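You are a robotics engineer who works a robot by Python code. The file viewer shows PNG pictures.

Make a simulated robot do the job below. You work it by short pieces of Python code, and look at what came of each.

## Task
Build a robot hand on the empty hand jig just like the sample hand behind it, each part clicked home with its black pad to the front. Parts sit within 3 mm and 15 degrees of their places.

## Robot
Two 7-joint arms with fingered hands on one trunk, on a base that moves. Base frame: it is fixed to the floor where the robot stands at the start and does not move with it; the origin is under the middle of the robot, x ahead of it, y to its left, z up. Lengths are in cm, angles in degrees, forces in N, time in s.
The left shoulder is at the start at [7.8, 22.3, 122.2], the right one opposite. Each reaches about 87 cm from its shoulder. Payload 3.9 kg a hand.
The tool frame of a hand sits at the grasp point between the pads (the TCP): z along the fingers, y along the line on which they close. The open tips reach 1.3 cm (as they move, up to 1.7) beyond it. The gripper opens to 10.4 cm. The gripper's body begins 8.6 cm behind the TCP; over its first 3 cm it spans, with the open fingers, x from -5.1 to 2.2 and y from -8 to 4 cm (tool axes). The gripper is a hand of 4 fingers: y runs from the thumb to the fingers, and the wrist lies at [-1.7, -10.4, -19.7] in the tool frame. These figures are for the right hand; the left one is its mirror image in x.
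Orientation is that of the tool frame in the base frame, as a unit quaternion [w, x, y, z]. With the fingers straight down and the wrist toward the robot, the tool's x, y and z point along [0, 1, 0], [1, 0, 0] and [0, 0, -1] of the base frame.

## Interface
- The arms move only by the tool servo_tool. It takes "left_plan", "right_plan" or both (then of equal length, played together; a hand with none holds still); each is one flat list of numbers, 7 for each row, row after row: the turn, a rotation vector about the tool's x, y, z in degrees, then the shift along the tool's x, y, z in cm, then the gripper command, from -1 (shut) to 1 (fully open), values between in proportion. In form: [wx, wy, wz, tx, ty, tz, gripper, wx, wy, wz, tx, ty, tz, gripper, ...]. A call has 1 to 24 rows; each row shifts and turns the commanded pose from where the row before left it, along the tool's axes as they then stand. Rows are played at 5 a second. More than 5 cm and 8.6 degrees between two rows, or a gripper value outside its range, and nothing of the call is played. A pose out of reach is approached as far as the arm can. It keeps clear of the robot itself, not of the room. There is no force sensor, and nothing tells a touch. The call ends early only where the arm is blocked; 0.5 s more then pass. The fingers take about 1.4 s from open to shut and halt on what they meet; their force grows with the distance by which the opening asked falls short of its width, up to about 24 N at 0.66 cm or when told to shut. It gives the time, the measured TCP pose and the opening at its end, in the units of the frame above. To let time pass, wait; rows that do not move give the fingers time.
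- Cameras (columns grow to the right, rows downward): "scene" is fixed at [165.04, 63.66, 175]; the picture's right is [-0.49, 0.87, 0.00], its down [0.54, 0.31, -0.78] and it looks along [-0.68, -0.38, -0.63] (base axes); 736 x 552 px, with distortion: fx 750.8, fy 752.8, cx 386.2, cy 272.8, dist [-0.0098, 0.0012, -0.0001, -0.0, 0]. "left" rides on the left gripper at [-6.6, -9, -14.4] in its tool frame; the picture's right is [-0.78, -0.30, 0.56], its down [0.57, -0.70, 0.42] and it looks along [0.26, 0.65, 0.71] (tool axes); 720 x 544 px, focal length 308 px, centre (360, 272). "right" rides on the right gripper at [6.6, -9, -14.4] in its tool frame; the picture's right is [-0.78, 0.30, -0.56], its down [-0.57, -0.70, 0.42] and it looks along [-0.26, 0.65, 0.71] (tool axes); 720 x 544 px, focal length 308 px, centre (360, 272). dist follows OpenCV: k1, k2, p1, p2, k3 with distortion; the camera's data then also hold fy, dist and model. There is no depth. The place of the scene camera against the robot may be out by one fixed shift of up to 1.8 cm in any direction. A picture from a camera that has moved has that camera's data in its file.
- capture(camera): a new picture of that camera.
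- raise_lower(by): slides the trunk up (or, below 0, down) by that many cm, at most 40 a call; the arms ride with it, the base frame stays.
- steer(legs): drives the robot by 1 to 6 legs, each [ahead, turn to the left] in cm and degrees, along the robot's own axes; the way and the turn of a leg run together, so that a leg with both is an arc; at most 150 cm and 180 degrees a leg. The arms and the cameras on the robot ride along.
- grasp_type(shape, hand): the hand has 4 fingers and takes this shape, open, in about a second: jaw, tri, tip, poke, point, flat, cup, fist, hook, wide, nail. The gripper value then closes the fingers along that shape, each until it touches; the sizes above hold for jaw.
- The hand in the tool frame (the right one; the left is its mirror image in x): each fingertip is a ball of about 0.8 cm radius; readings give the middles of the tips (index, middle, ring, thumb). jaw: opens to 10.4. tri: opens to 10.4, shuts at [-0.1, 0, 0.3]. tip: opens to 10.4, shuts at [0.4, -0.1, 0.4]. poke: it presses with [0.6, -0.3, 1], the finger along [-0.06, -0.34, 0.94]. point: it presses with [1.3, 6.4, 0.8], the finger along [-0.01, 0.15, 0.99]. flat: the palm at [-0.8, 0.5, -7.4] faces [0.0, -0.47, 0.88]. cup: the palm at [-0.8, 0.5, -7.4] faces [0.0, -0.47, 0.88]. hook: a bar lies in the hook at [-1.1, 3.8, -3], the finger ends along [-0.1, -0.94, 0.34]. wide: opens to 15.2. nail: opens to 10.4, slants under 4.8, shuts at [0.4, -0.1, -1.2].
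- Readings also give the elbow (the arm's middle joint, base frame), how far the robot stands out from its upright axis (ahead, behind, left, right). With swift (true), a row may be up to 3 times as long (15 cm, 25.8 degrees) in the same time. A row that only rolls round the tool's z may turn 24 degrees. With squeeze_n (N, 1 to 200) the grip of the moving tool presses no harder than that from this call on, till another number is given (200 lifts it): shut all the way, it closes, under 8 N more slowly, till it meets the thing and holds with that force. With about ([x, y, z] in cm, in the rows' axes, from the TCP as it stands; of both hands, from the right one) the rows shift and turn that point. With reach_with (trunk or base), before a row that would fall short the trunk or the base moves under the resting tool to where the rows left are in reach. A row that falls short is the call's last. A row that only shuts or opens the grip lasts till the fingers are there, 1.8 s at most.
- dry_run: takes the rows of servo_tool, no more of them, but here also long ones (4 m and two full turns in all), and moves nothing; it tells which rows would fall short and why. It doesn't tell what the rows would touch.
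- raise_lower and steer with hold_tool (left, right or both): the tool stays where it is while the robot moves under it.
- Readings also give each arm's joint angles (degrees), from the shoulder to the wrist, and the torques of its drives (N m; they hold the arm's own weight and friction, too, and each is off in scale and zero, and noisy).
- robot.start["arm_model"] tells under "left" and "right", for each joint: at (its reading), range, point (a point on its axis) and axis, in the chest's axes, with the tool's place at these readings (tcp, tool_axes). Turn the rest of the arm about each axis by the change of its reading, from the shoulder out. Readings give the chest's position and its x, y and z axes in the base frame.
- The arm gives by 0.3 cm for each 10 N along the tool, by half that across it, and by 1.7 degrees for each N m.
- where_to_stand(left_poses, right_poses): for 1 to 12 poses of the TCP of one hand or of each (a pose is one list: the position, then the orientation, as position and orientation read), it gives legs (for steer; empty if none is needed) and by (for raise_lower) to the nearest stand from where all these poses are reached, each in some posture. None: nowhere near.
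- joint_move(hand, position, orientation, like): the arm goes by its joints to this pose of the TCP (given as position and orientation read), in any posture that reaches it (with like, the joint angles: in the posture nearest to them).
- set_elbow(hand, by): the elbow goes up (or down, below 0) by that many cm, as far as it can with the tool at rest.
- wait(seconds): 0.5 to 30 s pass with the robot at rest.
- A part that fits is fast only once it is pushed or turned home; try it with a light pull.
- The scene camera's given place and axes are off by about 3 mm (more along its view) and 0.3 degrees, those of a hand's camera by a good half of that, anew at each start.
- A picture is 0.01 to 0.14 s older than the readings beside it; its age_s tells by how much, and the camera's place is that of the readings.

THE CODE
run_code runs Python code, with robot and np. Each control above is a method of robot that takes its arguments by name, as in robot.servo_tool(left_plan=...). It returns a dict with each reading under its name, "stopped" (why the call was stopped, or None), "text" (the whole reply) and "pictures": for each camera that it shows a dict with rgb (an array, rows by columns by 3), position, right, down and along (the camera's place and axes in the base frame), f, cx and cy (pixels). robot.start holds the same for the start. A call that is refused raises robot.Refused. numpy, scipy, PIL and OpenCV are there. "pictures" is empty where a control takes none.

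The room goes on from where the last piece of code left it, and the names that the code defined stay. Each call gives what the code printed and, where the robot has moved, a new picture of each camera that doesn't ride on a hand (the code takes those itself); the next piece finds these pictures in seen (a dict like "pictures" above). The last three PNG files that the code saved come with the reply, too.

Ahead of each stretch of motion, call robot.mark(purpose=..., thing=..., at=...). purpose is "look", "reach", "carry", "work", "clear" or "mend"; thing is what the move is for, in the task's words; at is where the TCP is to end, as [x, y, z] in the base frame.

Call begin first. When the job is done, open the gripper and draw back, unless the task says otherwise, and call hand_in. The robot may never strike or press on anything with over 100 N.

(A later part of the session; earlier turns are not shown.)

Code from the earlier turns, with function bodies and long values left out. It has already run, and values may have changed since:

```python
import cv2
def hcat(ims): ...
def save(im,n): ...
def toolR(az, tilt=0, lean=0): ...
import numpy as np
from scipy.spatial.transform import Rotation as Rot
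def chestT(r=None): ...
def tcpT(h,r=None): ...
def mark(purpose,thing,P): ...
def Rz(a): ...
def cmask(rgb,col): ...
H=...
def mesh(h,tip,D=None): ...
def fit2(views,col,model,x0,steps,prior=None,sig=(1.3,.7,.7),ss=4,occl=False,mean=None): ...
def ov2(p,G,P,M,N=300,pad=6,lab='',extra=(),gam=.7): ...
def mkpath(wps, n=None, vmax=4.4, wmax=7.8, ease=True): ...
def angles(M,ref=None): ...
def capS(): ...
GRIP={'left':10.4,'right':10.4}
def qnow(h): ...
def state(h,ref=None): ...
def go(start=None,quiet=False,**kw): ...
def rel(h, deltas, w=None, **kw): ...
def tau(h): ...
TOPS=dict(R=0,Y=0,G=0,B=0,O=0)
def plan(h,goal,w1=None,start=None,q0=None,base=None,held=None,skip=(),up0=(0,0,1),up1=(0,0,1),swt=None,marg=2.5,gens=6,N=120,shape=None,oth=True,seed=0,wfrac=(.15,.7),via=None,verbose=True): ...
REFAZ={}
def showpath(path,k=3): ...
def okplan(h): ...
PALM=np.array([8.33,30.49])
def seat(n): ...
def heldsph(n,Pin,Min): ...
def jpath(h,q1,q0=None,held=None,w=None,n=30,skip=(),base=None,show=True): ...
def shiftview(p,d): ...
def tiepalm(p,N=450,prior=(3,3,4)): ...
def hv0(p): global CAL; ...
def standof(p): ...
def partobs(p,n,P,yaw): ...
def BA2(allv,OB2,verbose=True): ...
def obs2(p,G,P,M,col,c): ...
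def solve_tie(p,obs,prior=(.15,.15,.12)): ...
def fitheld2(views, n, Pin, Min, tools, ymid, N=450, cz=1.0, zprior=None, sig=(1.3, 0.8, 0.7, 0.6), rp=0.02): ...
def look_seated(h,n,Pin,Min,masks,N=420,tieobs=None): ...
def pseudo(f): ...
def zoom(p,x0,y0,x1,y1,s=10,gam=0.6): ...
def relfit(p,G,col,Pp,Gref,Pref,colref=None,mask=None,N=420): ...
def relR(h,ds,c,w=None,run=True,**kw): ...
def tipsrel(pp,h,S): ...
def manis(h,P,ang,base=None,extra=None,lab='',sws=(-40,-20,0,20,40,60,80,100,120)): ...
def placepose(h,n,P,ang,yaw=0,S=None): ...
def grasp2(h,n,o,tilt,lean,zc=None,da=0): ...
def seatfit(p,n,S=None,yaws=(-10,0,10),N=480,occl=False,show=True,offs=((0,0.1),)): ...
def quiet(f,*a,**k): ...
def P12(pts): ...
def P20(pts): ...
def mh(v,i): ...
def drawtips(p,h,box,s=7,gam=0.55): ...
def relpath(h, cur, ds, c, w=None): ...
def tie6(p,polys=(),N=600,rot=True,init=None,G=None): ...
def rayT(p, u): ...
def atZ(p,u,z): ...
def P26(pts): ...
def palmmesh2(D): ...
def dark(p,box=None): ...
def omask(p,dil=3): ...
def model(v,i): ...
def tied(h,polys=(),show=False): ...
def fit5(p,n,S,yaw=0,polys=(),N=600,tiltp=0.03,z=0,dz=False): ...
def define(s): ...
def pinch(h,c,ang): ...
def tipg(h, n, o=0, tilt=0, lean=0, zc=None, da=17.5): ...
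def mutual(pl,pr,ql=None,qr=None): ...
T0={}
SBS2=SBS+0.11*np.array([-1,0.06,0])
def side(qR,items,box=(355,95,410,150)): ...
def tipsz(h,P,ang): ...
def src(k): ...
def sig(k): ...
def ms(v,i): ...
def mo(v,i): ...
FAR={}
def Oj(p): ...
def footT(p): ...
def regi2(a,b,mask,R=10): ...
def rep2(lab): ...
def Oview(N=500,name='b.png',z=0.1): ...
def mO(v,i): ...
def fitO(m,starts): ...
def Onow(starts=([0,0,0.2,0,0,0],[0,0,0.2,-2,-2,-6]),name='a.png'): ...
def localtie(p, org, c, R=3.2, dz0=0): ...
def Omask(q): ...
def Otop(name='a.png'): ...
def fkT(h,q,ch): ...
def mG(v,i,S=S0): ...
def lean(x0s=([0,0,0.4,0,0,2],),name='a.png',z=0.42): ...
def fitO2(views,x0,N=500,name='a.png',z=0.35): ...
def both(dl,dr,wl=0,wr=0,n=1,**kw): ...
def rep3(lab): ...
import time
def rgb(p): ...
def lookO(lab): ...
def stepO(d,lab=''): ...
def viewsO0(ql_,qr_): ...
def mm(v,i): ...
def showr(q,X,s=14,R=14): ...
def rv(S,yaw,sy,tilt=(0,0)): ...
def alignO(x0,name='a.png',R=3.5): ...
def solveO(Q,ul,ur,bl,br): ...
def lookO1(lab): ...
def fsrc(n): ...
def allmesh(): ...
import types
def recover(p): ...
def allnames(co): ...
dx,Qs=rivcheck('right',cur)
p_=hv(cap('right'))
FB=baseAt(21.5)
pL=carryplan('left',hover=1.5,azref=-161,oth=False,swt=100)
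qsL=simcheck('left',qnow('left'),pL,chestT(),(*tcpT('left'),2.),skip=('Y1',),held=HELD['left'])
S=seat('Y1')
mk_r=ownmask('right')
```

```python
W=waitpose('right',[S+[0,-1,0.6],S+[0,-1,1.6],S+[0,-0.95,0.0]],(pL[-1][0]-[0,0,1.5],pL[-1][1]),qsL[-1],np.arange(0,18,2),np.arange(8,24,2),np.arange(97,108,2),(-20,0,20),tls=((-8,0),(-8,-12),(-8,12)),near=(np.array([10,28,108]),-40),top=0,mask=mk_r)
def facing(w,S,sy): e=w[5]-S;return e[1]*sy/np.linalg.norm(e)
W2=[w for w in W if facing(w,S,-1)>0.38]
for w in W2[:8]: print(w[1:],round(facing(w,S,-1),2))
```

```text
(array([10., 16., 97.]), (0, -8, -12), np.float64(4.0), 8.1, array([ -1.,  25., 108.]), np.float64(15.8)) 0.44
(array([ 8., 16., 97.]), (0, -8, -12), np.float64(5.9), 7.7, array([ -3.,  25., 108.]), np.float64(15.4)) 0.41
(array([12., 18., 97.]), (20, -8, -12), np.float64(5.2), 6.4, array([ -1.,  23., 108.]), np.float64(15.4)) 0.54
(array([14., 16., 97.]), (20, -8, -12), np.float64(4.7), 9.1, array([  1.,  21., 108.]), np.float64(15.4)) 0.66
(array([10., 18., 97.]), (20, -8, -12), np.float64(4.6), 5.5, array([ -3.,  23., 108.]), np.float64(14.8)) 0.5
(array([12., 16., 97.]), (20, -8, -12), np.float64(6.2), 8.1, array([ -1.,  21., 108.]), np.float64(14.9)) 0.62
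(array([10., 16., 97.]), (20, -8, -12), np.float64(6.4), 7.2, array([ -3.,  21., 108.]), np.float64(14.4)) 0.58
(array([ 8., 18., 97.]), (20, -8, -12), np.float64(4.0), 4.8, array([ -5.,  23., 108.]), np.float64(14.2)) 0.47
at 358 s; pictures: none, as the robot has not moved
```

```python
REFAZ['right']=-20
pR=leave('right',3.2,(np.array([8,15.5,98.]),np.array([-3,-8,-10.])),3.4,oth=False,swt=110);showpath(pR,1)
qsR=simcheck('right',qnow('right'),pR,chestT(),(*tcpT('right'),3.4));print(rowclr('right',pR))
hold=lambda h,k:[(*tcpT(h),0 if h in HELD else GRIP[h])]*k
sL=state('left',-161);gL=(pL[-1][0],angles(pL[-1][1],-161))
pL2=mkpath([(sL[0],sL[1],0),(np.array([7,44,103.5]),(sL[1]+gL[1])/2,0),(np.array([7.5,37,107.]),gL[1],0),(gL[0]+[0,0.3,3.2],gL[1],0),(gL[0],gL[1],0)],n=10);showpath(pL2,1)
simcheck('left',qnow('left'),pL2,chestT(),(*tcpT('left'),2.),skip=('Y1',),held=HELD['left']);print(rowclr('left',pL2))
for k in (2,3,4,5):
    a,b=pad2(hold('left',k)+pL2,pR);print(k,end=' ');mutual(a,b)
```

```text
plan right 6 rows cost 77.7 {'err': 1.5, 'arm': 4.0, 'hand': 0.18, 'handmin': 1.47, 'comfort': 0.0, 'sw': 163.0, 'len': 20.0} [  84.   26. -147.  130. -164.   90.  -25.]
(8,34,102|-16,-6,-8) > (8,34,104|-16,-6,-8) > (8,32,104|-14,-6,-9) > (8,28,103|-12,-6,-10) > (8,24,101|-11,-6,-10) > (8,20,100|-8,-7,-10) > (8,17,99|-5,-7,-10) > (8,16,98|-3,-8,-10)
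 right 8 rows err 1.86 comfort 0.0 end [  84.   26. -147.  130. -164.   90.  -25.] sw 163.0 arm {'built': 3.3, 'self': 4.0} hand {'built': 0.24} held 
[0.2, 0.9, 1.5, 2.6, 2.7, 3.5, 6.2, 8.0]
(7,47,99|-161,-12,-0) > (7,46,101|-162,-11,-0) > (7,44,103|-162,-9,-0) > (7,42,105|-162,-8,-0) > (7,40,106|-163,-6,-1) > (8,37,107|-163,-6,-1) > (8,34,107|-163,-6,-1) > (8,32,106|-163,-6,-1) > (8,31,104|-163,-6,-1) > (8,31,103|-163,-6,-1)
 left 10 rows err 0.01 comfort 43.0 end [ 65.  20. -95.  78. -62.  67.  74.] sw 85.0 arm {'card': 3.9, 'built': 3.8} hand {'built': 0.95} held {'built': 0.6}
[6.5, 6.9, 6.7, 6.5, 5.6, 4.2, 3.1, 2.8, 1.6, 0.9]
2 arms apart: min 3.3 at row 9 end 4.8
3 arms apart: min 3.3 at row 10 end 4.8
4 arms apart: min 3.3 at row 11 end 4.8
5 arms apart: min 3.3 at row 12 end 4.8
at 358 s; pictures: none, as the robot has not moved
```

```python
pR=leave('right',3.2,(np.array([17,15,113.]),np.array([-99,2,0.])),3.3,oth=False,swt=90);showpath(pR,1)
qsR=simcheck('right',qnow('right'),pR,chestT(),(*tcpT('right'),3.4));print(rowclr('right',pR))
for k in (0,1,2,3):
    a,b=pad2(hold('left',k)+pL2,pR);print(k,end=' ');mutual(a,b)
```

```text
plan right 12 rows cost 20.8 {'err': 0.01, 'arm': 3.8, 'hand': 1.26, 'handmin': 1.58, 'comfort': 13.0, 'sw': 113.0, 'len': 23.0} [  87.   71. -107.  121. -104.   92.  -14.]
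(8,34,102|-16,-6,-8) > (8,34,104|-16,-6,-8) > (8,34,105|-20,-6,-8) > (8,34,105|-27,-6,-8) > (8,33,105|-35,-6,-7) > (8,33,106|-43,-6,-7) > (9,32,107|-51,-6,-6) > (9,30,108|-59,-5,-5) > (10,28,109|-67,-4,-4) > (12,26,110|-75,-2,-3) > (14,23,111|-82,-1,-2) > (15,19,112|-90,1,-1) > (17,16,113|-96,2,-0) > (17,15,113|-99,2,0)
 right 14 rows err 0.01 comfort 13.0 end [  87.   71. -107.  121. -104.   92.  -14.] sw 113.0 arm {'built': 3.3, 'self': 3.8} hand {'built': 0.24} held 
[0.2, 0.9, 1.6, 1.8, 2.2, 2.4, 2.7, 3.3, 4.7, 7.0, 10.0, 13.4, 16.1, 17.7]
0 arms apart: min -3.1 at row 8 end 5.8
1 arms apart: min -3.8 at row 8 end 5.8
2 arms apart: min -3.6 at row 9 end 5.8
3 arms apart: min -4.8 at row 10 end 5.8
at 358 s; pictures: none, as the robot has not moved
```

```python
sR=state('right',-20);A_=lambda *a:np.array(a,float)
pR=mkpath([(sR[0],sR[1],3.4),(sR[0]+[0,0,2.0],sR[1],3.4),(sR[0]+[0.2,-0.5,4.2],sR[1]+[-2,0,0],3.4),(A_(11,27,109),A_(-32,-4,-6),3.4),(A_(15,19,112),A_(-60,-1,-3),3.3),(A_(18,15,113),A_(-99,2,0),3.3)]);showpath(pR,1)
qsR=simcheck('right',qnow('right'),pR,chestT(),(*tcpT('right'),3.4));print(rowclr('right',pR))
for k in (0,1,2,3,4,5):
    a,b=pad2(hold('left',k)+pL2,pR);print(k,end=' ');mutual(a,b)
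```

```text
(8,34,104|-16,-6,-8) > (9,32,107|-21,-5,-8) > (10,28,108|-29,-4,-7) > (12,25,110|-36,-4,-5) > (13,23,111|-44,-3,-5) > (14,21,111|-52,-2,-4) > (15,19,112|-59,-1,-3) > (16,18,112|-67,-0,-2) > (16,17,113|-75,0,-2) > (17,16,113|-82,1,-1) > (18,15,113|-90,1,-1) > (18,15,113|-96,2,-0) > (18,15,113|-99,2,0)
 right 13 rows err 0.01 comfort 10.0 end [  98.   67. -120.  118.  -98.   85.  -13.] sw 122.0 arm {'built': 4.2, 'self': 2.6} hand {'built': 0.24} held 
[0.3, 2.0, 4.6, 7.5, 10.2, 11.8, 13.3, 14.5, 15.6, 16.6, 17.5, 18.1, 18.4]
0 arms apart: min -1.4 at row 7 end 5.6
1 arms apart: min 0.0 at row 8 end 5.6
2 arms apart: min 2.1 at row 8 end 5.6
3 arms apart: min 3.7 at row 10 end 5.6
4 arms apart: min 3.6 at row 11 end 5.6
5 arms apart: min 3.5 at row 12 end 5.6
at 358 s; pictures: none, as the robot has not moved
```

```python
pR=[(sR[0]+[0,0,0.9],toolR(*sR[1]),3.4)]+mkpath([(sR[0]+[0,0,0.9],sR[1],3.4),(sR[0]+[0,0,2.6],sR[1],3.4),(sR[0]+[0.2,-0.5,4.4],sR[1]+[-2,0,0],3.4),(A_(12,27,109),A_(-32,-4,-6),3.4),(A_(18,19,112),A_(-60,-1,-3),3.3),(A_(22,15,113),A_(-99,2,0),3.3)])
qsR=simcheck('right',qnow('right'),pR,chestT(),(*tcpT('right'),3.4));print(rowclr('right',pR)[:5])
a,b=pad2(hold('left',4)+pL2,pR);d=mutual(a,b)
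if d.min()>3.3 and dry2(left=a,right=b):
    mark('carry',label('Y1'),gL[0]-[0,0,1.5]);go(left=a,right=b)
    cur=measure('left')
```

```text
right 14 rows err 0.01 comfort 12.0 end [  98.   64. -119.  111.  -96.   85.  -19.] sw 123.0 arm {'built': 3.1, 'self': 2.7} hand {'built': 0.24} held 
[0.2, 0.8, 2.4, 4.9, 8.0]
arms apart: min 2.8 at row 11 end 5.3
at 358 s; pictures: none, as the robot has not moved
```

```python
best=None
for end in ((22,15,113),(20,12,113),(18,11,112)):
    e=A_(*end)
    p=[(sR[0]+[0,0,0.9],toolR(*sR[1]),3.4)]+mkpath([(sR[0]+[0,0,0.9],sR[1],3.4),(sR[0]+[0,0,2.6],sR[1],3.4),(sR[0]+[0.2,-0.5,4.4],sR[1]+[-2,0,0],3.4),(A_(11,26,109),A_(-32,-4,-6),3.4),(e*0.7+A_(11,26,109)*0.3,A_(-60,-1,-3),3.3),(e,A_(-99,2,0),3.3)])
    simcheck('right',qnow('right'),p,chestT(),(*tcpT('right'),3.4),lab=str(end))
    for k in (3,4,5):
        a,b=pad2(hold('left',k)+pL2,p);print(k,end=' ');d=mutual(a,b);print(d.round(0)) if k==4 else 0
        if best is None or d.min()-0.1*k>best[0]: best=(d.min()-0.1*k,a,b,end,k)
print(best[0],best[3:])
```

```text
(22, 15, 113) right 14 rows err 0.01 comfort 10.0 end [  99.   64. -120.  110.  -96.   84.  -19.] sw 124.0 arm {'built': 3.1, 'self': 2.5} hand {'built': 0.24} held 
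3 arms apart: min 2.5 at row 10 end 5.3
4 arms apart: min 2.8 at row 11 end 5.3
[ 5.  6.  8. 12. 13. 11.  9.  7.  6.  6.  4.  3.  4.  5.]
5 arms apart: min 3.1 at row 12 end 5.3
(20, 12, 113) right 14 rows err 0.01 comfort 9.0 end [ 101.   69. -124.  115.  -99.   82.  -19.] sw 125.0 arm {'built': 3.1, 'self': 2.5} hand {'built': 0.24} held 
3 arms apart: min 5.1 at row 10 end 7.3
4 arms apart: min 5.1 at row 0 end 7.3
[ 5.  6.  8. 12. 13. 12. 10.  9.  8.  8.  7.  5.  7.  7.]
5 arms apart: min 5.1 at row 0 end 7.3
(18, 11, 112) right 14 rows err 0.01 comfort 9.0 end [ 101.   71. -126.  118. -101.   81.  -17.] sw 126.0 arm {'built': 3.1, 'self': 2.5} hand {'built': 0.24} held 
3 arms apart: min 5.1 at row 0 end 7.6
4 arms apart: min 5.1 at row 0 end 7.6
[ 5.  6.  8. 12. 13. 12. 11. 10.  9.  8.  8.  6.  7.  8.]
5 arms apart: min 5.1 at row 0 end 7.6
4.785384616111194 ((18, 11, 112), 3)
at 358 s; pictures: none, as the robot has not moved
```

```python
_,a,b,_,_=best
if dry2(left=a,right=b):
    mark('carry',label('Y1'),gL[0]-[0,0,1.5]);go(left=a,right=b)
    cur=measure('left')
```

```text
dry: every row is in reach |  | 
left P[  8.23  31.34 103.06] ang[-162.9   -5.9   -0.5] w1.55 sw84 q[ 65.  20. -95.  78. -62.  67.  74.] zc145.6 {'card': 5.2, 'built': 4.0} err[-0.04 -0.1   0.  ] [-0.1  0.  -0.1]
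right P[ 17.82  11.32 111.92] ang[-98.7   1.5   0.1] w3.5 sw125 q[  99.   71. -125.  118. -102.   82.  -17.] zc145.6 {} err[-0.18  0.32 -0.08] [-0.5 -0.   0.3]
tie [0.04 0.   0.03] [-0.1 -0.1 -0. ] sd [0.06 0.04 0.11] {'jbl': [0.3, 0.0], 'jbr': [-0.1, 0.1], 'O3': [-0.1, 0.1], 'R1': [0.2, 0.1], 'Y0': [0.8, -0.0], 'G0': [-0.6, -0.2], 'palm': [-0.4, -0.4]} tool [  8.34  31.28 103.08]
held Y1 d [ 0.    0.02 -0.08] [1.5 0.4 3.3] costs [(107, 3), (108, 9), (114, -2)] | bottom rel seat [ 0.16 -0.2   1.6 ] rot [-0.4 -1.8 -3.4]
 in hand: shift [ 0.05 -0.06 -0.09] turn [ 0.3  1.6 -3.3] tips in part [[1.54, 0.04, 3.26], [-1.54, -0.14, 3.04]]
at 361 s; pictures: scene, a.png
```

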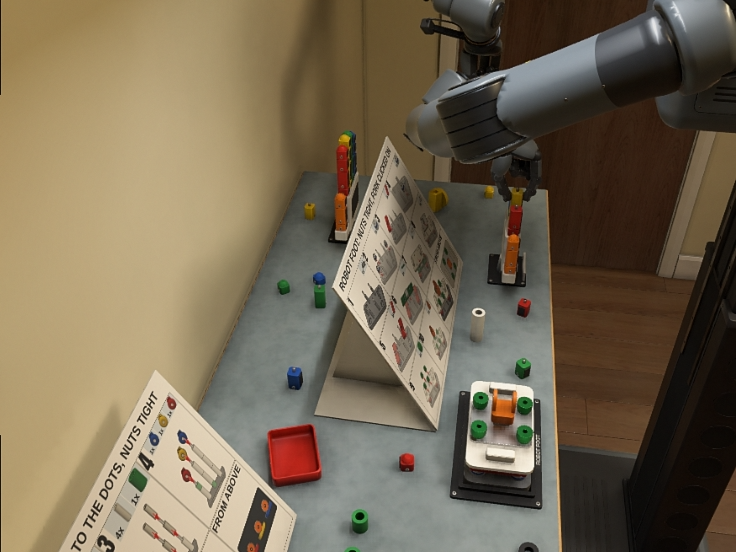

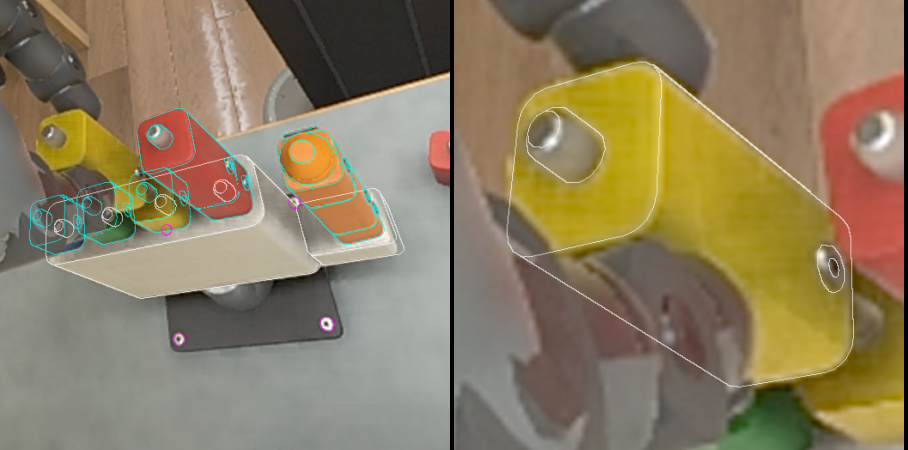

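```python
pL=overpath('left',cur,z=0.92,yaw=-1);go(start={'left':cur},left=pL,quiet=True)
cur=measure('left',name='b.png');H0=HELD['left']
s=shiftview(capS(),-SBS2);P,M=cur
GA=allmesh()
save(hcat([ov2(s,GA,np.r_[PALM,96.],np.eye(3),N=700,pad=22,gam=0.7,extra=[(mesh(H['Y1']),P+M@H0[1],M@H0[2],(0,255,255))]),
           ov2(bare(tieall('left',held=H0)),mesh(H['Y1']),P+M@H0[1],M@H0[2],N=700,pad=25,gam=0.6,extra=[(mesh(1.6),BUILT['Y0'][0],Rz(180+BUILT['Y0'][1]),(0,255,255))])]),'a.png')
```

```text
tie [0.06 0.06 0.01] [-0.1 -0.1  0. ] sd [0.07 0.04 0.12] {'jbl': [0.7, -0.0], 'jbr': [-0.4, 0.1], 'O3': [-0.1, 0.1], 'R1': [0.3, 0.1], 'palm': [-0.5, -0.5]} tool [  8.4   31.48 102.43]
held Y1 d [-0.15 -0.09 -0.09] [-0.2 -2.6 -4. ] costs [(83, -4), (86, -2), (97, 10)] | bottom rel seat [0.08 0.34 1.04] rot [2.6 1.2 2.7]
 in hand: shift [-0.31 -0.08 -0.09] turn [-2.8 -1.2  3.6] tips in part [[1.7, 0.09, 3.12], [-1.49, 0.01, 2.93]]
tie [0.08 0.06 0.04] [-0.1 -0.   0. ] sd [0.07 0.04 0.12] {'jbl': [0.7, -0.1], 'jbr': [-0.4, 0.2], 'O3': [-0.0, 0.1], 'R1': [0.3, 0.2], 'palm': [-0.5, -0.5]} tool [  8.42  31.48 102.46]
at 362 s; pictures: scene, b.png, a.png
```

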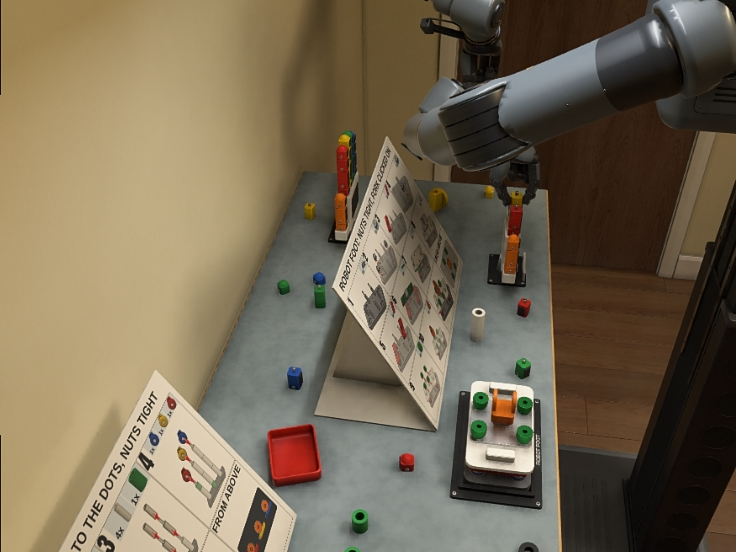

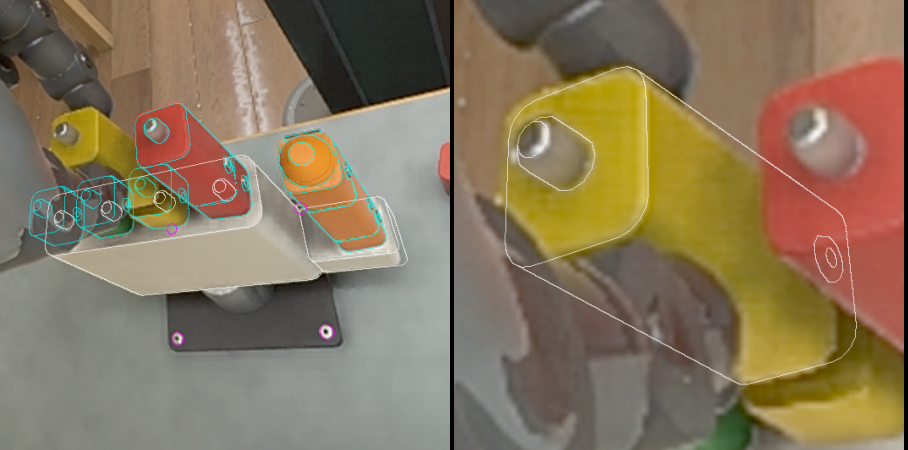

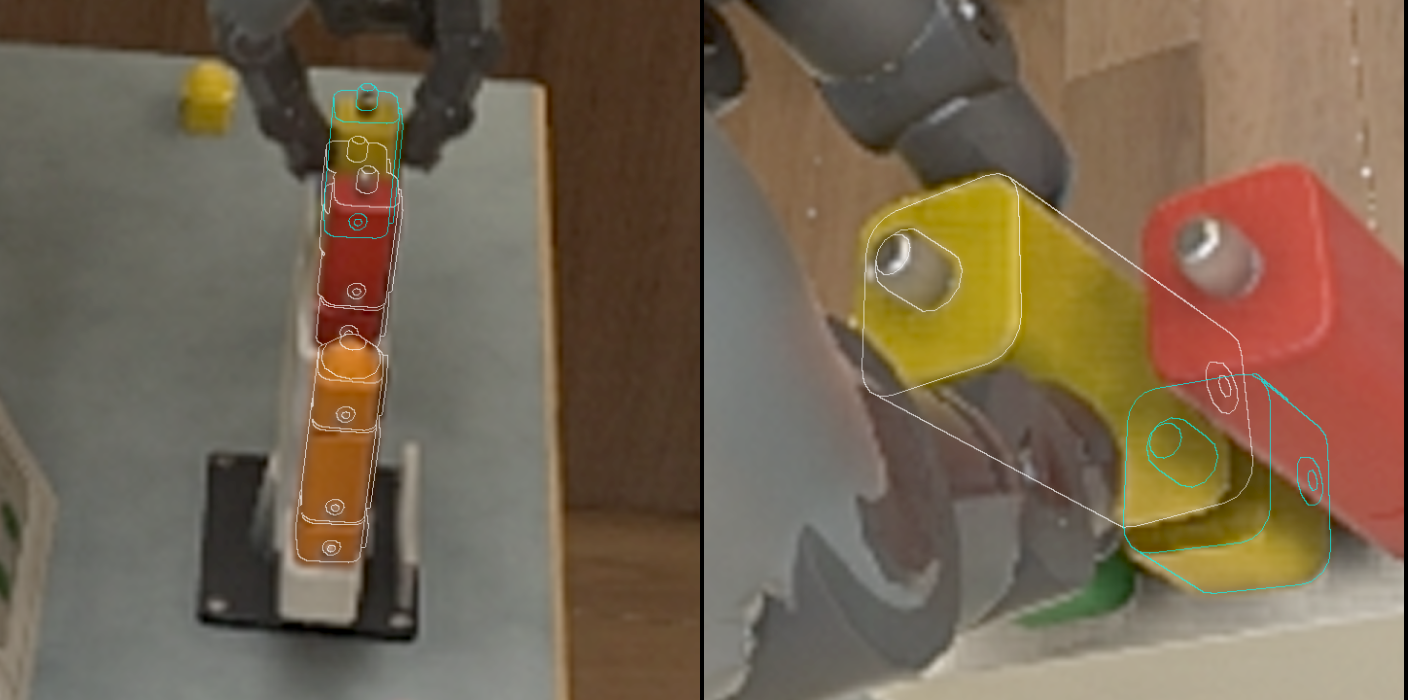

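```python
define('''
def jointfit(h,views,tool,pri=(3,3,10,0.08,0.08,0.02),N=520,name='a.png',starts=((0,0,0,0,0,0),),sig=(2,1.3,0.8,0.7),tie=25.,keep=True,tiles=()):
    # held part and the stack under it as one picture model; each view may slide a little against the stack
    n,Pin,Min=HELD[h];P,M=tool;G=mesh(H[n],n[1]=='3');S=seat(n);zc=np.array([0,0,max(1.0,H[n]-1.0)]);M0=M@Min;c0=P+M@Pin+M0@zc
    Gs,Ss=stack(n[0]);E=[basis(p,S)[1:] for p in views]
    def pose(v): Mr=Rot.from_rotvec(v[3:6],degrees=True).as_matrix()@M0;return c0+v[:3]-Mr@zc,Mr
    def m(v,i):
        b,Mr=pose(v);return (catmesh([(Gs,Ss-S,np.eye(3)),(G,b-S,Mr)]),S+v[6+2*i]*E[i][0]+v[7+2*i]*E[i][1],np.eye(3))
    res=[];k=2*len(views)
    for s in starts:
        v,cst=fit2(views,n[0],m,np.r_[s,np.zeros(k)].astype(float),[0.04]*3+[0.8]*3+[0.04]*k,prior=tuple(pri)+(tie,)*k,sig=sig,ss=4,mean=np.zeros(6+k));res.append((cst,v))
    res.sort(key=lambda r:r[0]);v=res[0][1];b,Mr=pose(v)
    print('joint',n,'foot',(b-S).round(2),'rot',Rot.from_matrix(Mr@Rz(180).T).as_rotvec(degrees=True).round(1),'| d',v[:3].round(2),v[3:6].round(1),'slide',v[6:].round(2),[(round(c),(pose(x)[0]-S).round(2).tolist()) for c,x in res[1:]],round(res[0][0]))
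    if keep: HELD[h]=(n,M.T@(b-P),M.T@Mr)
    save(hcat(list(tiles)+[ov2(p,*m(v,i),N=N,pad=6,gam=0.6) for i,p in enumerate(views)]),name);return b-S,Mr
def jviews(h,second=None,show=True):
    n,Pin,Min=HELD[h];q=tieall(h,held=HELD[h],N=520,show=show,skip=n[0]);P,M=q['tool'];c=P+M@Pin;QT[h]=q
    views=[addocc(polymask(q,hm(h)),nearer(q,n,c),1)]
    if second:
        s=tieall(second,held=HELD.get(second),N=520,show=show,skip=n[0]);QT[second]=s
        o=scenemask(s,h,(P,M),c+[0,0,H[n]/2]);o2=handocc(second,s,HELD.get(second));o['occ']=np.maximum(o['occ'],o2['occ'])
        views.append(addocc(o,nearer(s,n,c),1))
    return views,(P,M)
QT={}
''')
n,a_,b_=HELD['left'];HELD['left']=(n,a_-np.array([-0.31,-0.08,-0.09]),b_@Rot.from_rotvec([-2.8,-1.2,3.6],degrees=True).as_matrix().T)
t0=time.time();views,cur=jviews('left')
foot,Mr=jointfit('left',views,cur,keep=False,starts=((0,0,0,0,0,0),(0,0.1,0,2,0,4),(0,-0.1,0,-2,0,-4)),N=800);print(time.time()-t0)
```

```text
tie [0.07 0.06 0.02] [-0.1 -0.   0. ] sd [0.07 0.04 0.12] {'jbl': [0.7, -0.1], 'jbr': [-0.4, 0.2], 'O3': [-0.1, 0.1], 'R1': [0.3, 0.2], 'palm': [-0.6, -0.5]} tool [  8.41  31.49 102.45]
joint Y1 foot [0.08 0.41 1.04] rot [ 3.7  1.3 -3.5] | d [0.04 0.16 0.06] [ 3.9  1.2 -2.7] slide [0.   0.01] [(274, [0.09, 0.44, 1.02]), (278, [0.13, 0.42, 1.01])] 265
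5.112360954284668
at 362 s; pictures: a.png
```

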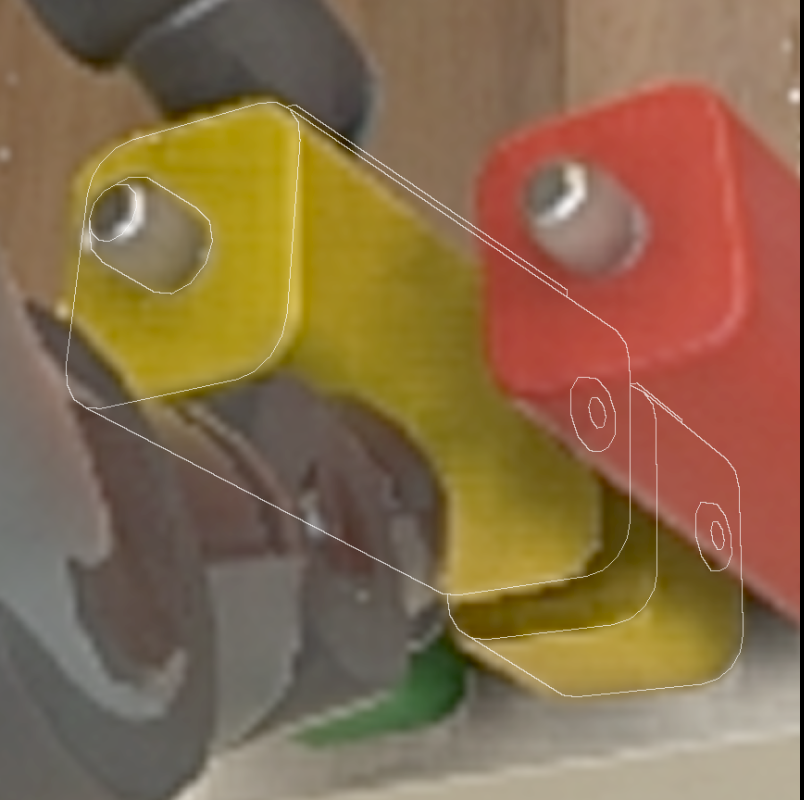

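```python
def showocc(p,x0,y0,x1,y1,s=8):
    t=np.ascontiguousarray(zoom(bare(p),x0,y0,x1,y1,s=s));o=cv2.resize((p['occ'][y0:y1,x0:x1]>0).astype(np.uint8),None,fx=s,fy=s,interpolation=cv2.INTER_NEAREST)
    cs,_=cv2.findContours(o,cv2.RETR_LIST,cv2.CHAIN_APPROX_NONE);cv2.drawContours(t,cs,-1,(255,0,255),1);return t
P,M=cur;n,a_,b_=HELD['left'];print((P+M@a_-seat('Y1')).round(2),Rot.from_matrix(M@b_@Rz(180).T).as_rotvec(degrees=True).round(1))
cm=cmask(views[0]['rgb'],'Y')[295:400,335:445]
save(hcat([showocc(views[0],335,295,445,400,s=6),cv2.resize((np.clip(cm,0,1)*255).astype(np.uint8),None,fx=6,fy=6,interpolation=cv2.INTER_NEAREST)[...,None].repeat(3,2),ov2(views[0],mesh(H[n]),P+M@a_,M@b_,N=630,pad=8,gam=0.6)]),'a.png')
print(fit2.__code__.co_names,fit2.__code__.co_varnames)
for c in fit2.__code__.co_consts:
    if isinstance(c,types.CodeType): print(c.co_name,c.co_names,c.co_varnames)
```

```text
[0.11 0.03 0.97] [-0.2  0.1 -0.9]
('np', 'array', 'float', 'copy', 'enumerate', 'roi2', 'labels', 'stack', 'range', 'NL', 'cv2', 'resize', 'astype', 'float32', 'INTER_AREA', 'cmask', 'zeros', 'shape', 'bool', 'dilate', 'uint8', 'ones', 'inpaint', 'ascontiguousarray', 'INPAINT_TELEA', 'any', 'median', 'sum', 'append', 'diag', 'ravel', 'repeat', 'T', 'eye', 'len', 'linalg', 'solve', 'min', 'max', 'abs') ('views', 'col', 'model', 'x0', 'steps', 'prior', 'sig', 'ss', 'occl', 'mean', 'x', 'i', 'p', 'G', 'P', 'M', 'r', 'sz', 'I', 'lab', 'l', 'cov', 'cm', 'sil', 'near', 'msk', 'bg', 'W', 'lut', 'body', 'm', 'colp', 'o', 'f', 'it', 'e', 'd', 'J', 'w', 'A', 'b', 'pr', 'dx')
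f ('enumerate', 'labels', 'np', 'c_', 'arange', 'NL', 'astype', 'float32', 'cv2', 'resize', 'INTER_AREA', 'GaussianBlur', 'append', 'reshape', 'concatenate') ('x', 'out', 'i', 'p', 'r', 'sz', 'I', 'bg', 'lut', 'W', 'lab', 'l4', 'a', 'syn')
at 362 s; pictures: a.png
```

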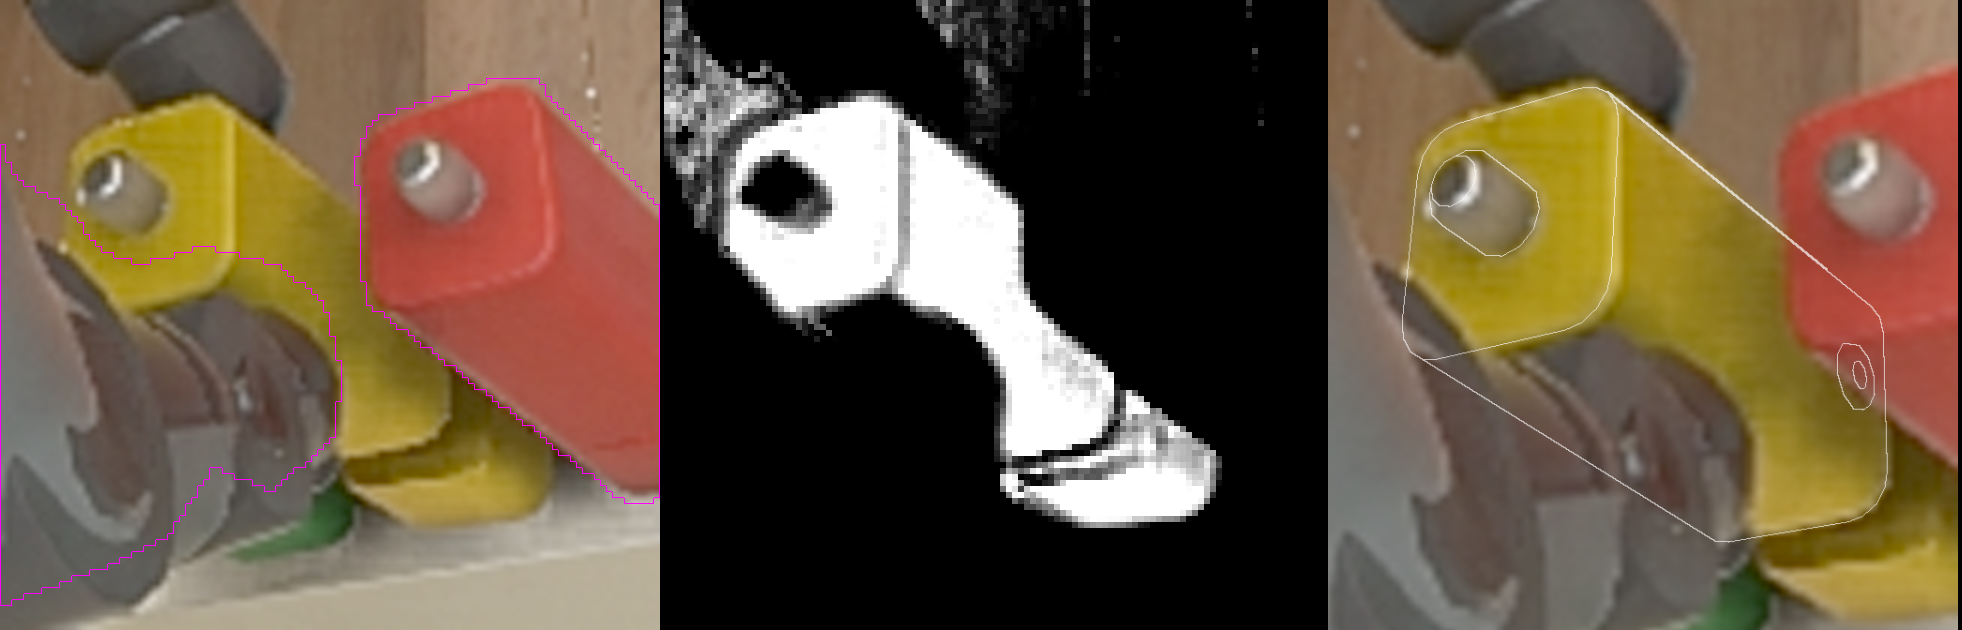

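```python
define('''
def hmask(h,p,col):
    q=polymask(p,hm(h));o=(q['occ']>0).astype(np.uint8);near=cv2.dilate(o,cv2.getStructuringElement(cv2.MORPH_ELLIPSE,(15,15)))
    x=p['rgb'].astype(np.float32);sat=(x.max(2)-x.min(2))/(x.max(2)+10);grey=cv2.morphologyEx(((sat<0.42)&(cmask(p['rgb'],col)<0.3)).astype(np.uint8),cv2.MORPH_OPEN,np.ones((2,2),np.uint8))
    near[:330]=0;add=cv2.dilate(grey&near,np.ones((3,3),np.uint8));return dict(q,occ=np.maximum(q['occ'],add.astype(float)))
def jviews(h,second=None,show=True):
    n,Pin,Min=HELD[h];q=tieall(h,held=HELD[h],N=520,show=show,skip=n[0] if len(BUILT)>6 else '');P,M=q['tool'];c=P+M@Pin;QT[h]=q
    views=[addocc(hmask(h,q,n[0]),nearer(q,n,c),1)]
    if second:
        s=tieall(second,held=HELD.get(second),N=520,show=show,skip=n[0]);QT[second]=s
        o=scenemask(s,h,(P,M),c+[0,0,H[n]/2]);o2=handocc(second,s,HELD.get(second));o['occ']=np.maximum(o['occ'],o2['occ'])
        views.append(addocc(o,nearer(s,n,c),1))
    print('as held: foot',(c-seat(n)).round(2),'rot',Rot.from_matrix(M@Min@Rz(180).T).as_rotvec(degrees=True).round(1))
    return views,(P,M)
''')
views,cur=jviews('left')
foot,Mr=jointfit('left',views,cur,keep=False,starts=((0,0,0,0,0,0),(0,0.1,0,2,0,4),(0,-0.1,0,-2,0,-4)),N=640,tiles=[showocc(views[0],335,295,445,400,s=6)])
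```

```text
tie [0.06 0.06 0.01] [-0.1 -0.1  0. ] sd [0.07 0.04 0.12] {'jbl': [0.7, -0.0], 'jbr': [-0.3, 0.1], 'O3': [-0.1, 0.1], 'R1': [0.3, 0.1], 'palm': [-0.6, -0.5]} tool [  8.4   31.48 102.43]
as held: foot [0.1  0.02 0.96] rot [-0.2  0.1 -0.9]
joint Y1 foot [0.11 0.35 1.02] rot [ 2.8  0.5 -1.5] | d [0.04 0.16 0.06] [ 3.   0.5 -0.6] slide [-0.    0.01] [(236, [0.1, 0.3, 1.01]), (238, [0.16, 0.45, 1.0])] 229
at 362 s; pictures: a.png
```

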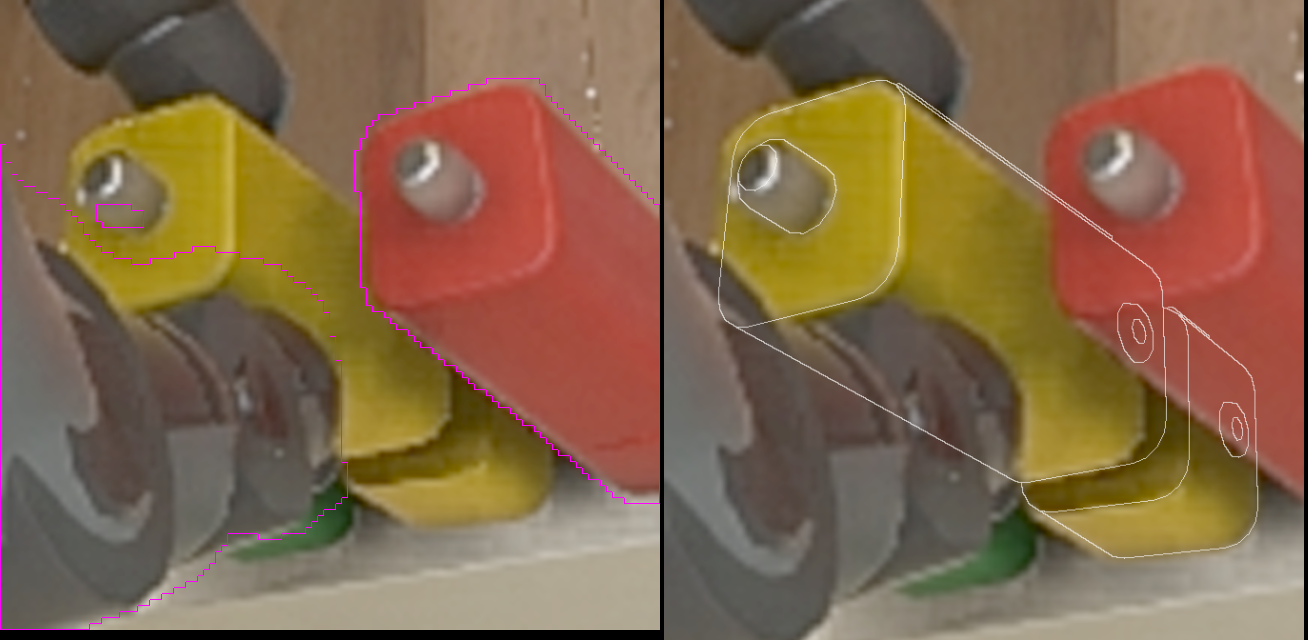

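```python
define('''
def seam(h,n,lab='',cam=None,R=1.9,N=420,z=0.):
    cam=cam or h;q=tied(cam);S=BUILT[n][0] if n in BUILT else seat(n);u=projT(q,S+[0,0,0.2]).ravel();k=int(R*308/np.linalg.norm(S-camT(q)));x,y=int(u[0]),int(u[1])
    t=cv2.resize(zoom(q,x-k,y-k,x+k,y+k,s=8),(N,N),interpolation=cv2.INTER_AREA);cv2.putText(t,lab,(5,22),0,0.7,(255,255,255),2);TILES.append(t)
    print(lab,'F',force(h,T0[h]).round(1),'tcp',(tcpT(h)[0]-PZ[h]).round(2),'w',LAST[h+'_gripper_width'],LAST[h+'_fingertips'][3]);return q
''')
settie('left',QT['left']);PZ['left']=tcpT('left')[0];TILES.clear();T0['left']=tau('left');seam('left','Y1','over')
F=put('left',cur,zend=0.25,yaw=-1);seam('left','Y1','put');save(hcat(TILES),'a.png')
```

```text
over F [0. 0. 0.] tcp [0. 0. 0.] w 1.54 [0.03, -1.7, 0.21]
put 6 rows {'built': 0.66} force [ -0.2  -0.7 -13.7] [-0.82, 1.38, 0.37] [0.06, -1.56, 0.2]
put F [ -0.2  -0.7 -13.7] tcp [-0.22 -0.2  -0.28] w 1.58 [0.06, -1.56, 0.2]
at 364 s; pictures: scene, a.png
```

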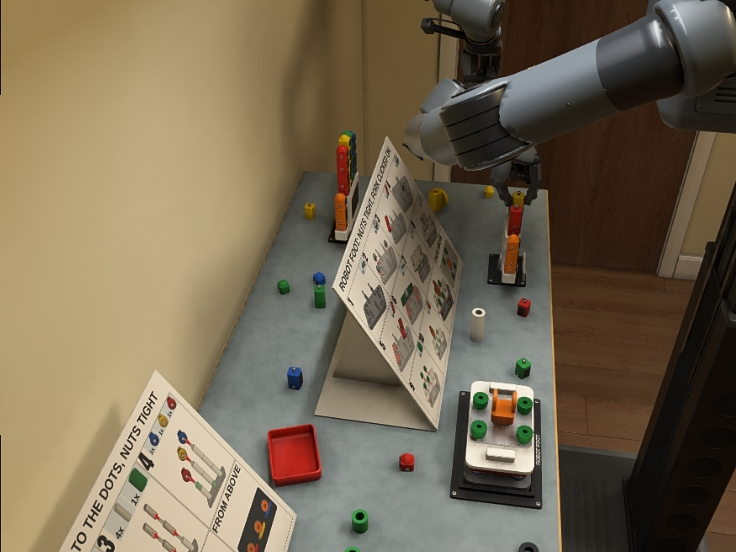

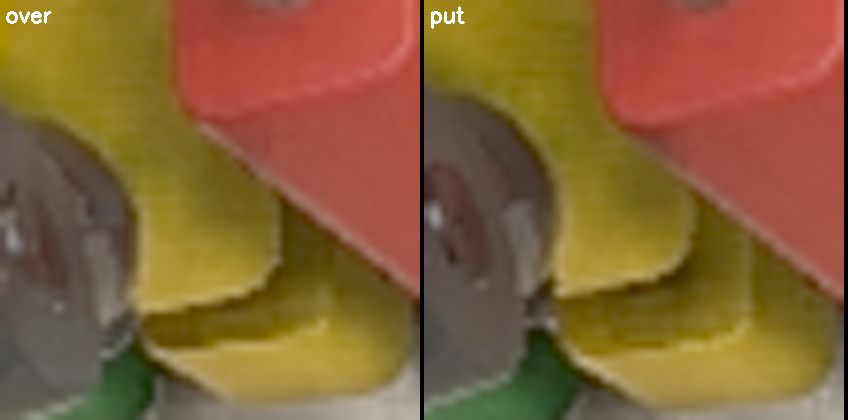

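```python
lag('left');mark('mend',label('Y1'),tcpT('left')[0]-[0,0,0.7])
rel('left',[(0,0,0.25),(0,0,0.48)]);lag('left');seam('left','Y1','free')
views,cur=jviews('left');P,M=cur;n,a_,b_=HELD['left']
save(hcat([ov2(bare(views[0]),mesh(H[n]),P+M@a_,M@b_,N=760,pad=22,gam=0.6,extra=[(mesh(1.6),BUILT['Y0'][0],Rz(180+BUILT['Y0'][1]),(0,255,255))]),TILES[-1]]),'a.png')
```

```text
off aim left [-0.21 -0.11  0.43]; off aim left [ 0.19  0.07 -0.26];free F [ 0.2 -0.2 -5.9] tcp [-0.03 -0.13 -0.06] w 1.55 [0.06, -1.56, 0.2]
tie [-0.07  0.09  0.01] [-0.1 -0.1 -0. ] sd [0.07 0.04 0.12] {'jbl': [0.4, 0.0], 'jbr': [-0.2, 0.1], 'O3': [-0.1, 0.1], 'R1': [0.4, 0.1], 'palm': [-0.7, -0.5]} tool [  8.21  31.46 102.32]
as held: foot [-0.09  0.03  0.85] rot [ 0.3  0.2 -1. ]
at 364 s; pictures: scene, a.png
```

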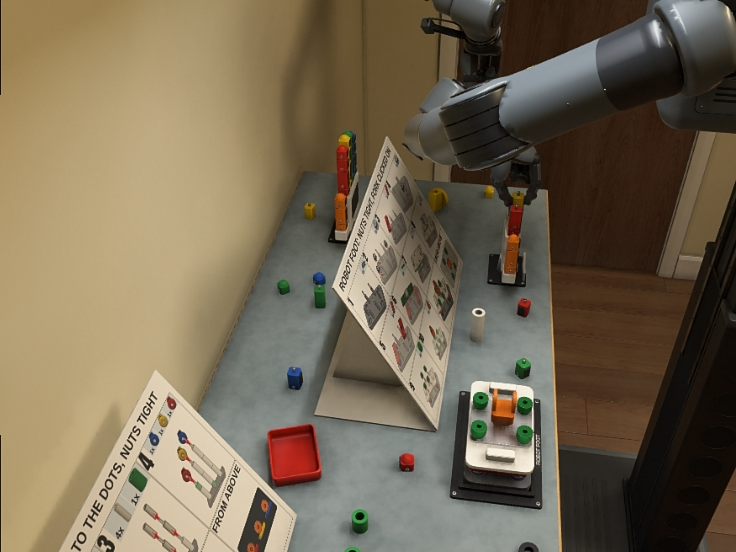

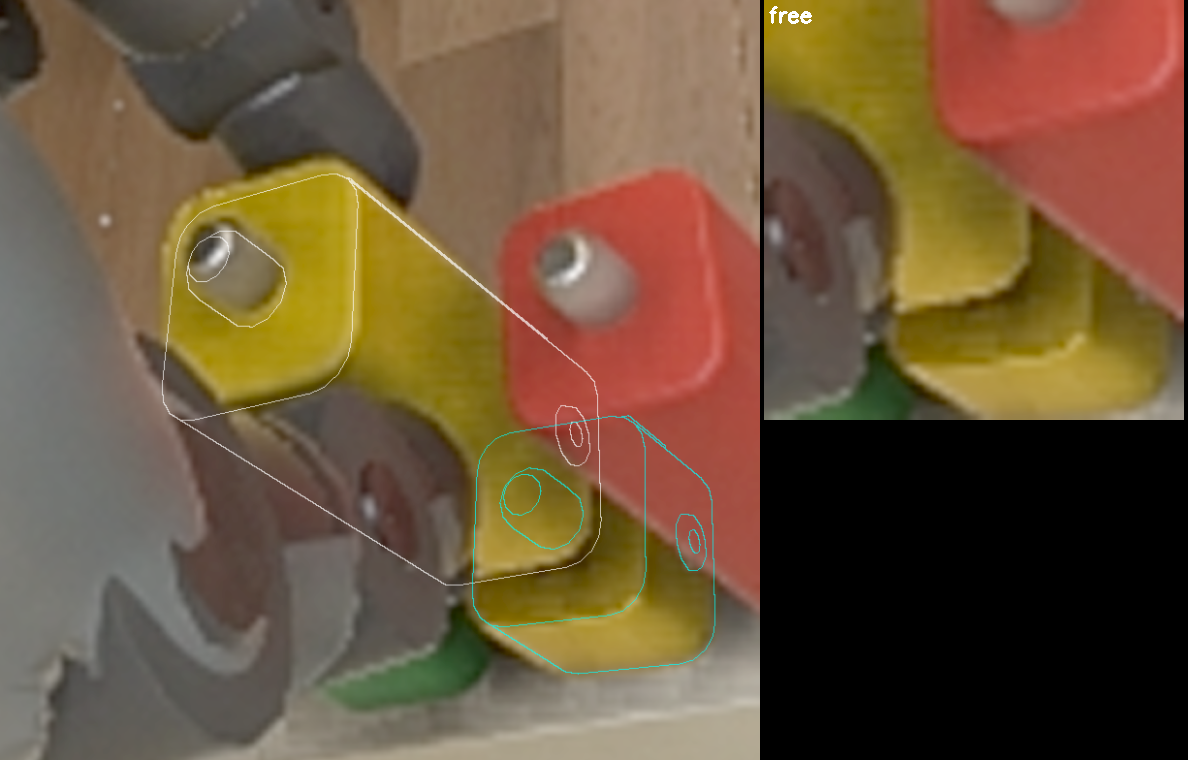

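```python
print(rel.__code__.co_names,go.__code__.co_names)
rel('left',[(0.03,0.03,0.22),(0.14,0.15,0.25)]);lag('left');seam('left','Y1','across')
views,cur=jviews('left');P,M=cur;n,a_,b_=HELD['left']
save(hcat([ov2(bare(views[0]),mesh(H[n]),P+M@a_,M@b_,N=760,pad=22,gam=0.6,extra=[(mesh(1.6),BUILT['Y0'][0],Rz(180+BUILT['Y0'][1]),(0,255,255))]),TILES[-1]]),'a.png')
```

```text
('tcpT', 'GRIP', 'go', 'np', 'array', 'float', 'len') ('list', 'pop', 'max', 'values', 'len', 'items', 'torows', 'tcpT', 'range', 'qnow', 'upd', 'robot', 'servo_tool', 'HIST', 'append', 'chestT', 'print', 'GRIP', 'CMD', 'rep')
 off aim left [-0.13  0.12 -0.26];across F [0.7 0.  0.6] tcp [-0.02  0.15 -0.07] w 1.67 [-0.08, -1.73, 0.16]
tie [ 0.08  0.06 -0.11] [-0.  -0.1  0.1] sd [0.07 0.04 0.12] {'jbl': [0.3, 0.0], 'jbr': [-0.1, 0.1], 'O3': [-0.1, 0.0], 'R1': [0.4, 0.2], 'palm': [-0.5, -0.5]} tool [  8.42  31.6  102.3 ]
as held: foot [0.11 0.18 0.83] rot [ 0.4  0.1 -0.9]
at 365 s; pictures: scene, a.png
```

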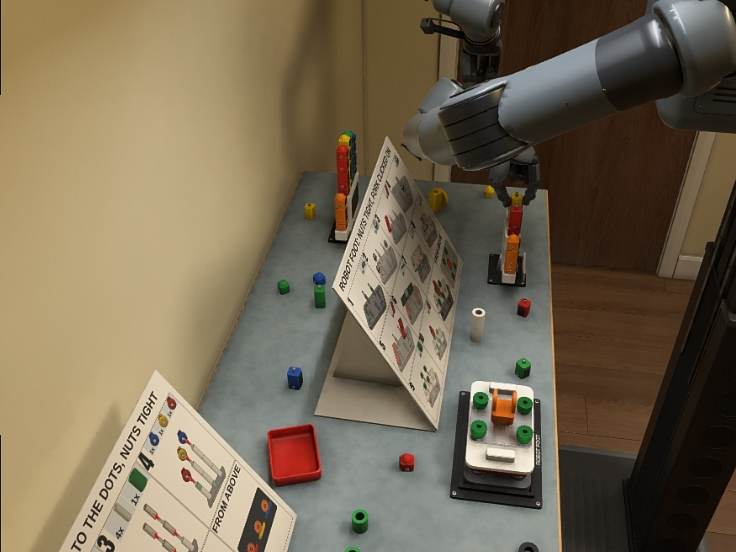

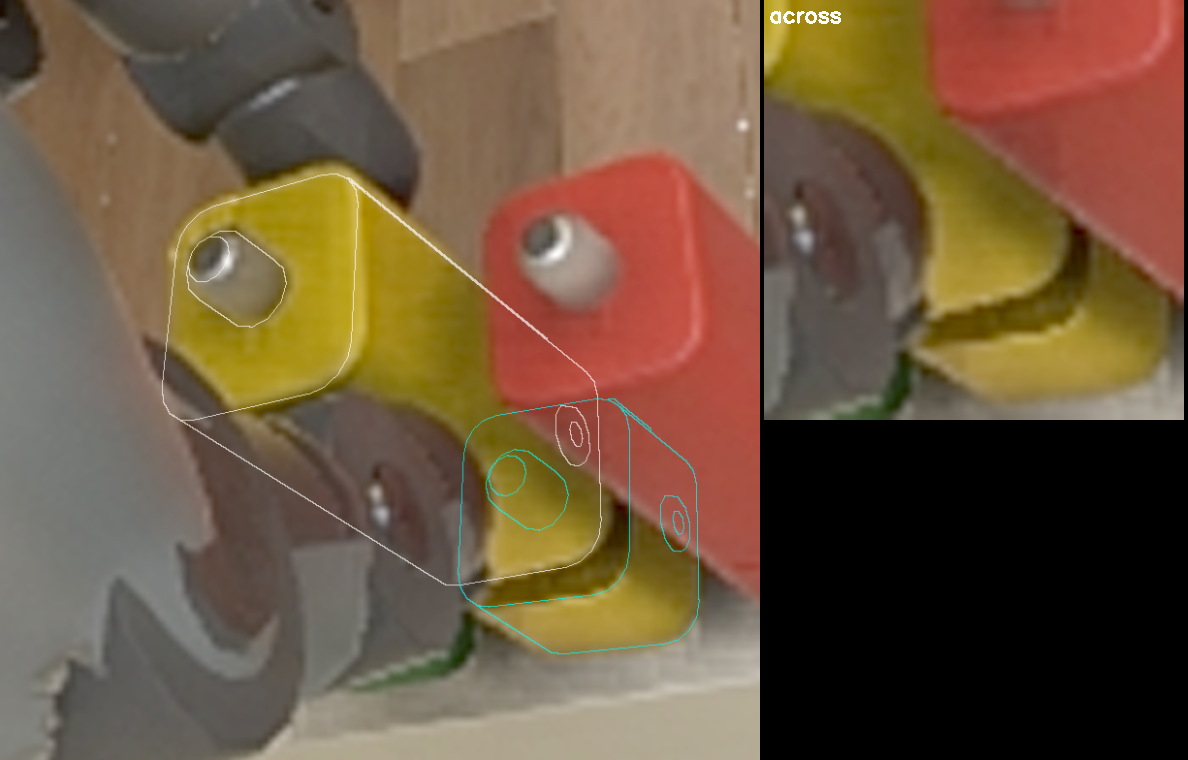

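```python
define('''
def outline(hx=0.96,hy=0.925,r=0.36,n=5):
    P=[];N=[]
    for sx,sy,a0 in ((1,1,0),(-1,1,90),(-1,-1,180),(1,-1,270)):
        for a in np.radians(a0+np.linspace(0,90,n)): P.append([sx*(hx-r)+r*np.cos(a),sy*(hy-r)+r*np.sin(a),0]);N.append([np.cos(a),np.sin(a),0])
    for t in np.linspace(-0.8,0.8,8):
        for s in (1,-1): P+=[[s*hx,t*(hy-r)/0.9,0],[t*(hx-r)/0.9,s*hy,0]];N+=[[s,0,0],[0,s,0]]
    return np.array(P),np.array(N)
def edgefit(q,C,Mr,sign,R=0.35,nopad=True):
    # shift in x, y (at fixed height) of a part outline that best meets an edge in the picture; sign +1: darker outside
    from scipy.ndimage import map_coordinates
    P,N=outline();P=C+P@Mr.T;N=N@Mr.T;v=camT(q)-C;v[2]=0;v/=np.linalg.norm(v);k=N@v>0.15;P,N=P[k],N[k]
    g=cv2.GaussianBlur(q['rgb'].astype(np.float32).max(2),(0,0),0.5);occ=cv2.dilate((q['occ']>0).astype(np.uint8),np.ones((3,3))) if 'occ' in q else np.zeros(g.shape)
    u=projT(q,P);k=occ[np.round(u[:,1]).astype(int),np.round(u[:,0]).astype(int)]==0;P,N,u=P[k],N[k],u[k]
    t=projT(q,P+np.cross([0,0,1.],N)*0.05)-u;n2=np.stack([t[:,1],-t[:,0]],1);n2/=np.linalg.norm(n2,axis=1)[:,None];n2*=np.sign(((projT(q,P+N*0.05)-u)*n2).sum(1))[:,None]
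    Jx=(projT(q,P+[0.1,0,0])-u)*10;Jy=(projT(q,P+[0,0.1,0])-u)*10;s=lambda w:map_coordinates(g,[w[...,1],w[...,0]],order=1)
    d=np.arange(-R,R+1e-6,0.01);DX,DY=np.meshgrid(d,d,indexing='ij');w=u+DX[...,None,None]*Jx+DY[...,None,None]*Jy
    e=(s(w-0.8*n2)-s(w+0.8*n2));e=(e*sign if sign else np.abs(e));e=np.sign(e)*np.sqrt(np.abs(e));sc=e.mean(-1);i=np.unravel_index(sc.argmax(),sc.shape)
    return np.array([DX[i],DY[i]]),float(sc[i]),w[i],len(P)
def crescent(h,q,z,guess=None,lab=''):
    n,Pin,Min=HELD[h];P,M=q['tool'];S=seat(n);c=P+M@Pin;cam=camT(q);cz=cam+(c-cam)*(S[2]+z-cam[2])/(c[2]-cam[2]);y=Rot.from_matrix(M@Min@Rz(180).T).as_rotvec(degrees=True)[2]
    d1,s1,w1,n1=edgefit(q,cz+[0,0,0.02],Rz(y),1,R=0.22);d0,s0,w0,n0=edgefit(q,S-[0,0,0.02],Rz(BUILT[parent(n)][1]),-1,R=0.15);off=(cz-S)[:2]+d1-d0
    print(lab,'foot at z',z,'is off',off.round(2),'| part edge',d1.round(2),round(s1,1),n1,'parent edge',d0.round(2),round(s0,1),n0,'per cm of z',((c-cam)[:2]/(c-cam)[2]).round(2))
    c_=np.vstack([w1,w0]).mean(0).astype(int);R=22;t=np.ascontiguousarray(zoom(bare(q),c_[0]-R,c_[1]-R,c_[0]+R,c_[1]+R,s=10))
    for w,col in ((w1,(255,0,255)),(w0,(0,255,255))):
        for u in w: cv2.circle(t,(int((u[0]-c_[0]+R+0.5)*10),int((u[1]-c_[1]+R+0.5)*10)),2,col,-1)
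    TILES.append(t);return off
''')
TILES.clear();off=crescent('left',views[0],0.64);save(hcat(TILES),'a.png')
```

```text
foot at z 0.64 is off [-0.01  0.11] | part edge [-0.01  0.05] 7.5 11 parent edge [0.02 0.01] 6.7 14 per cm of z [0.48 0.55]
at 365 s; pictures: a.png
```

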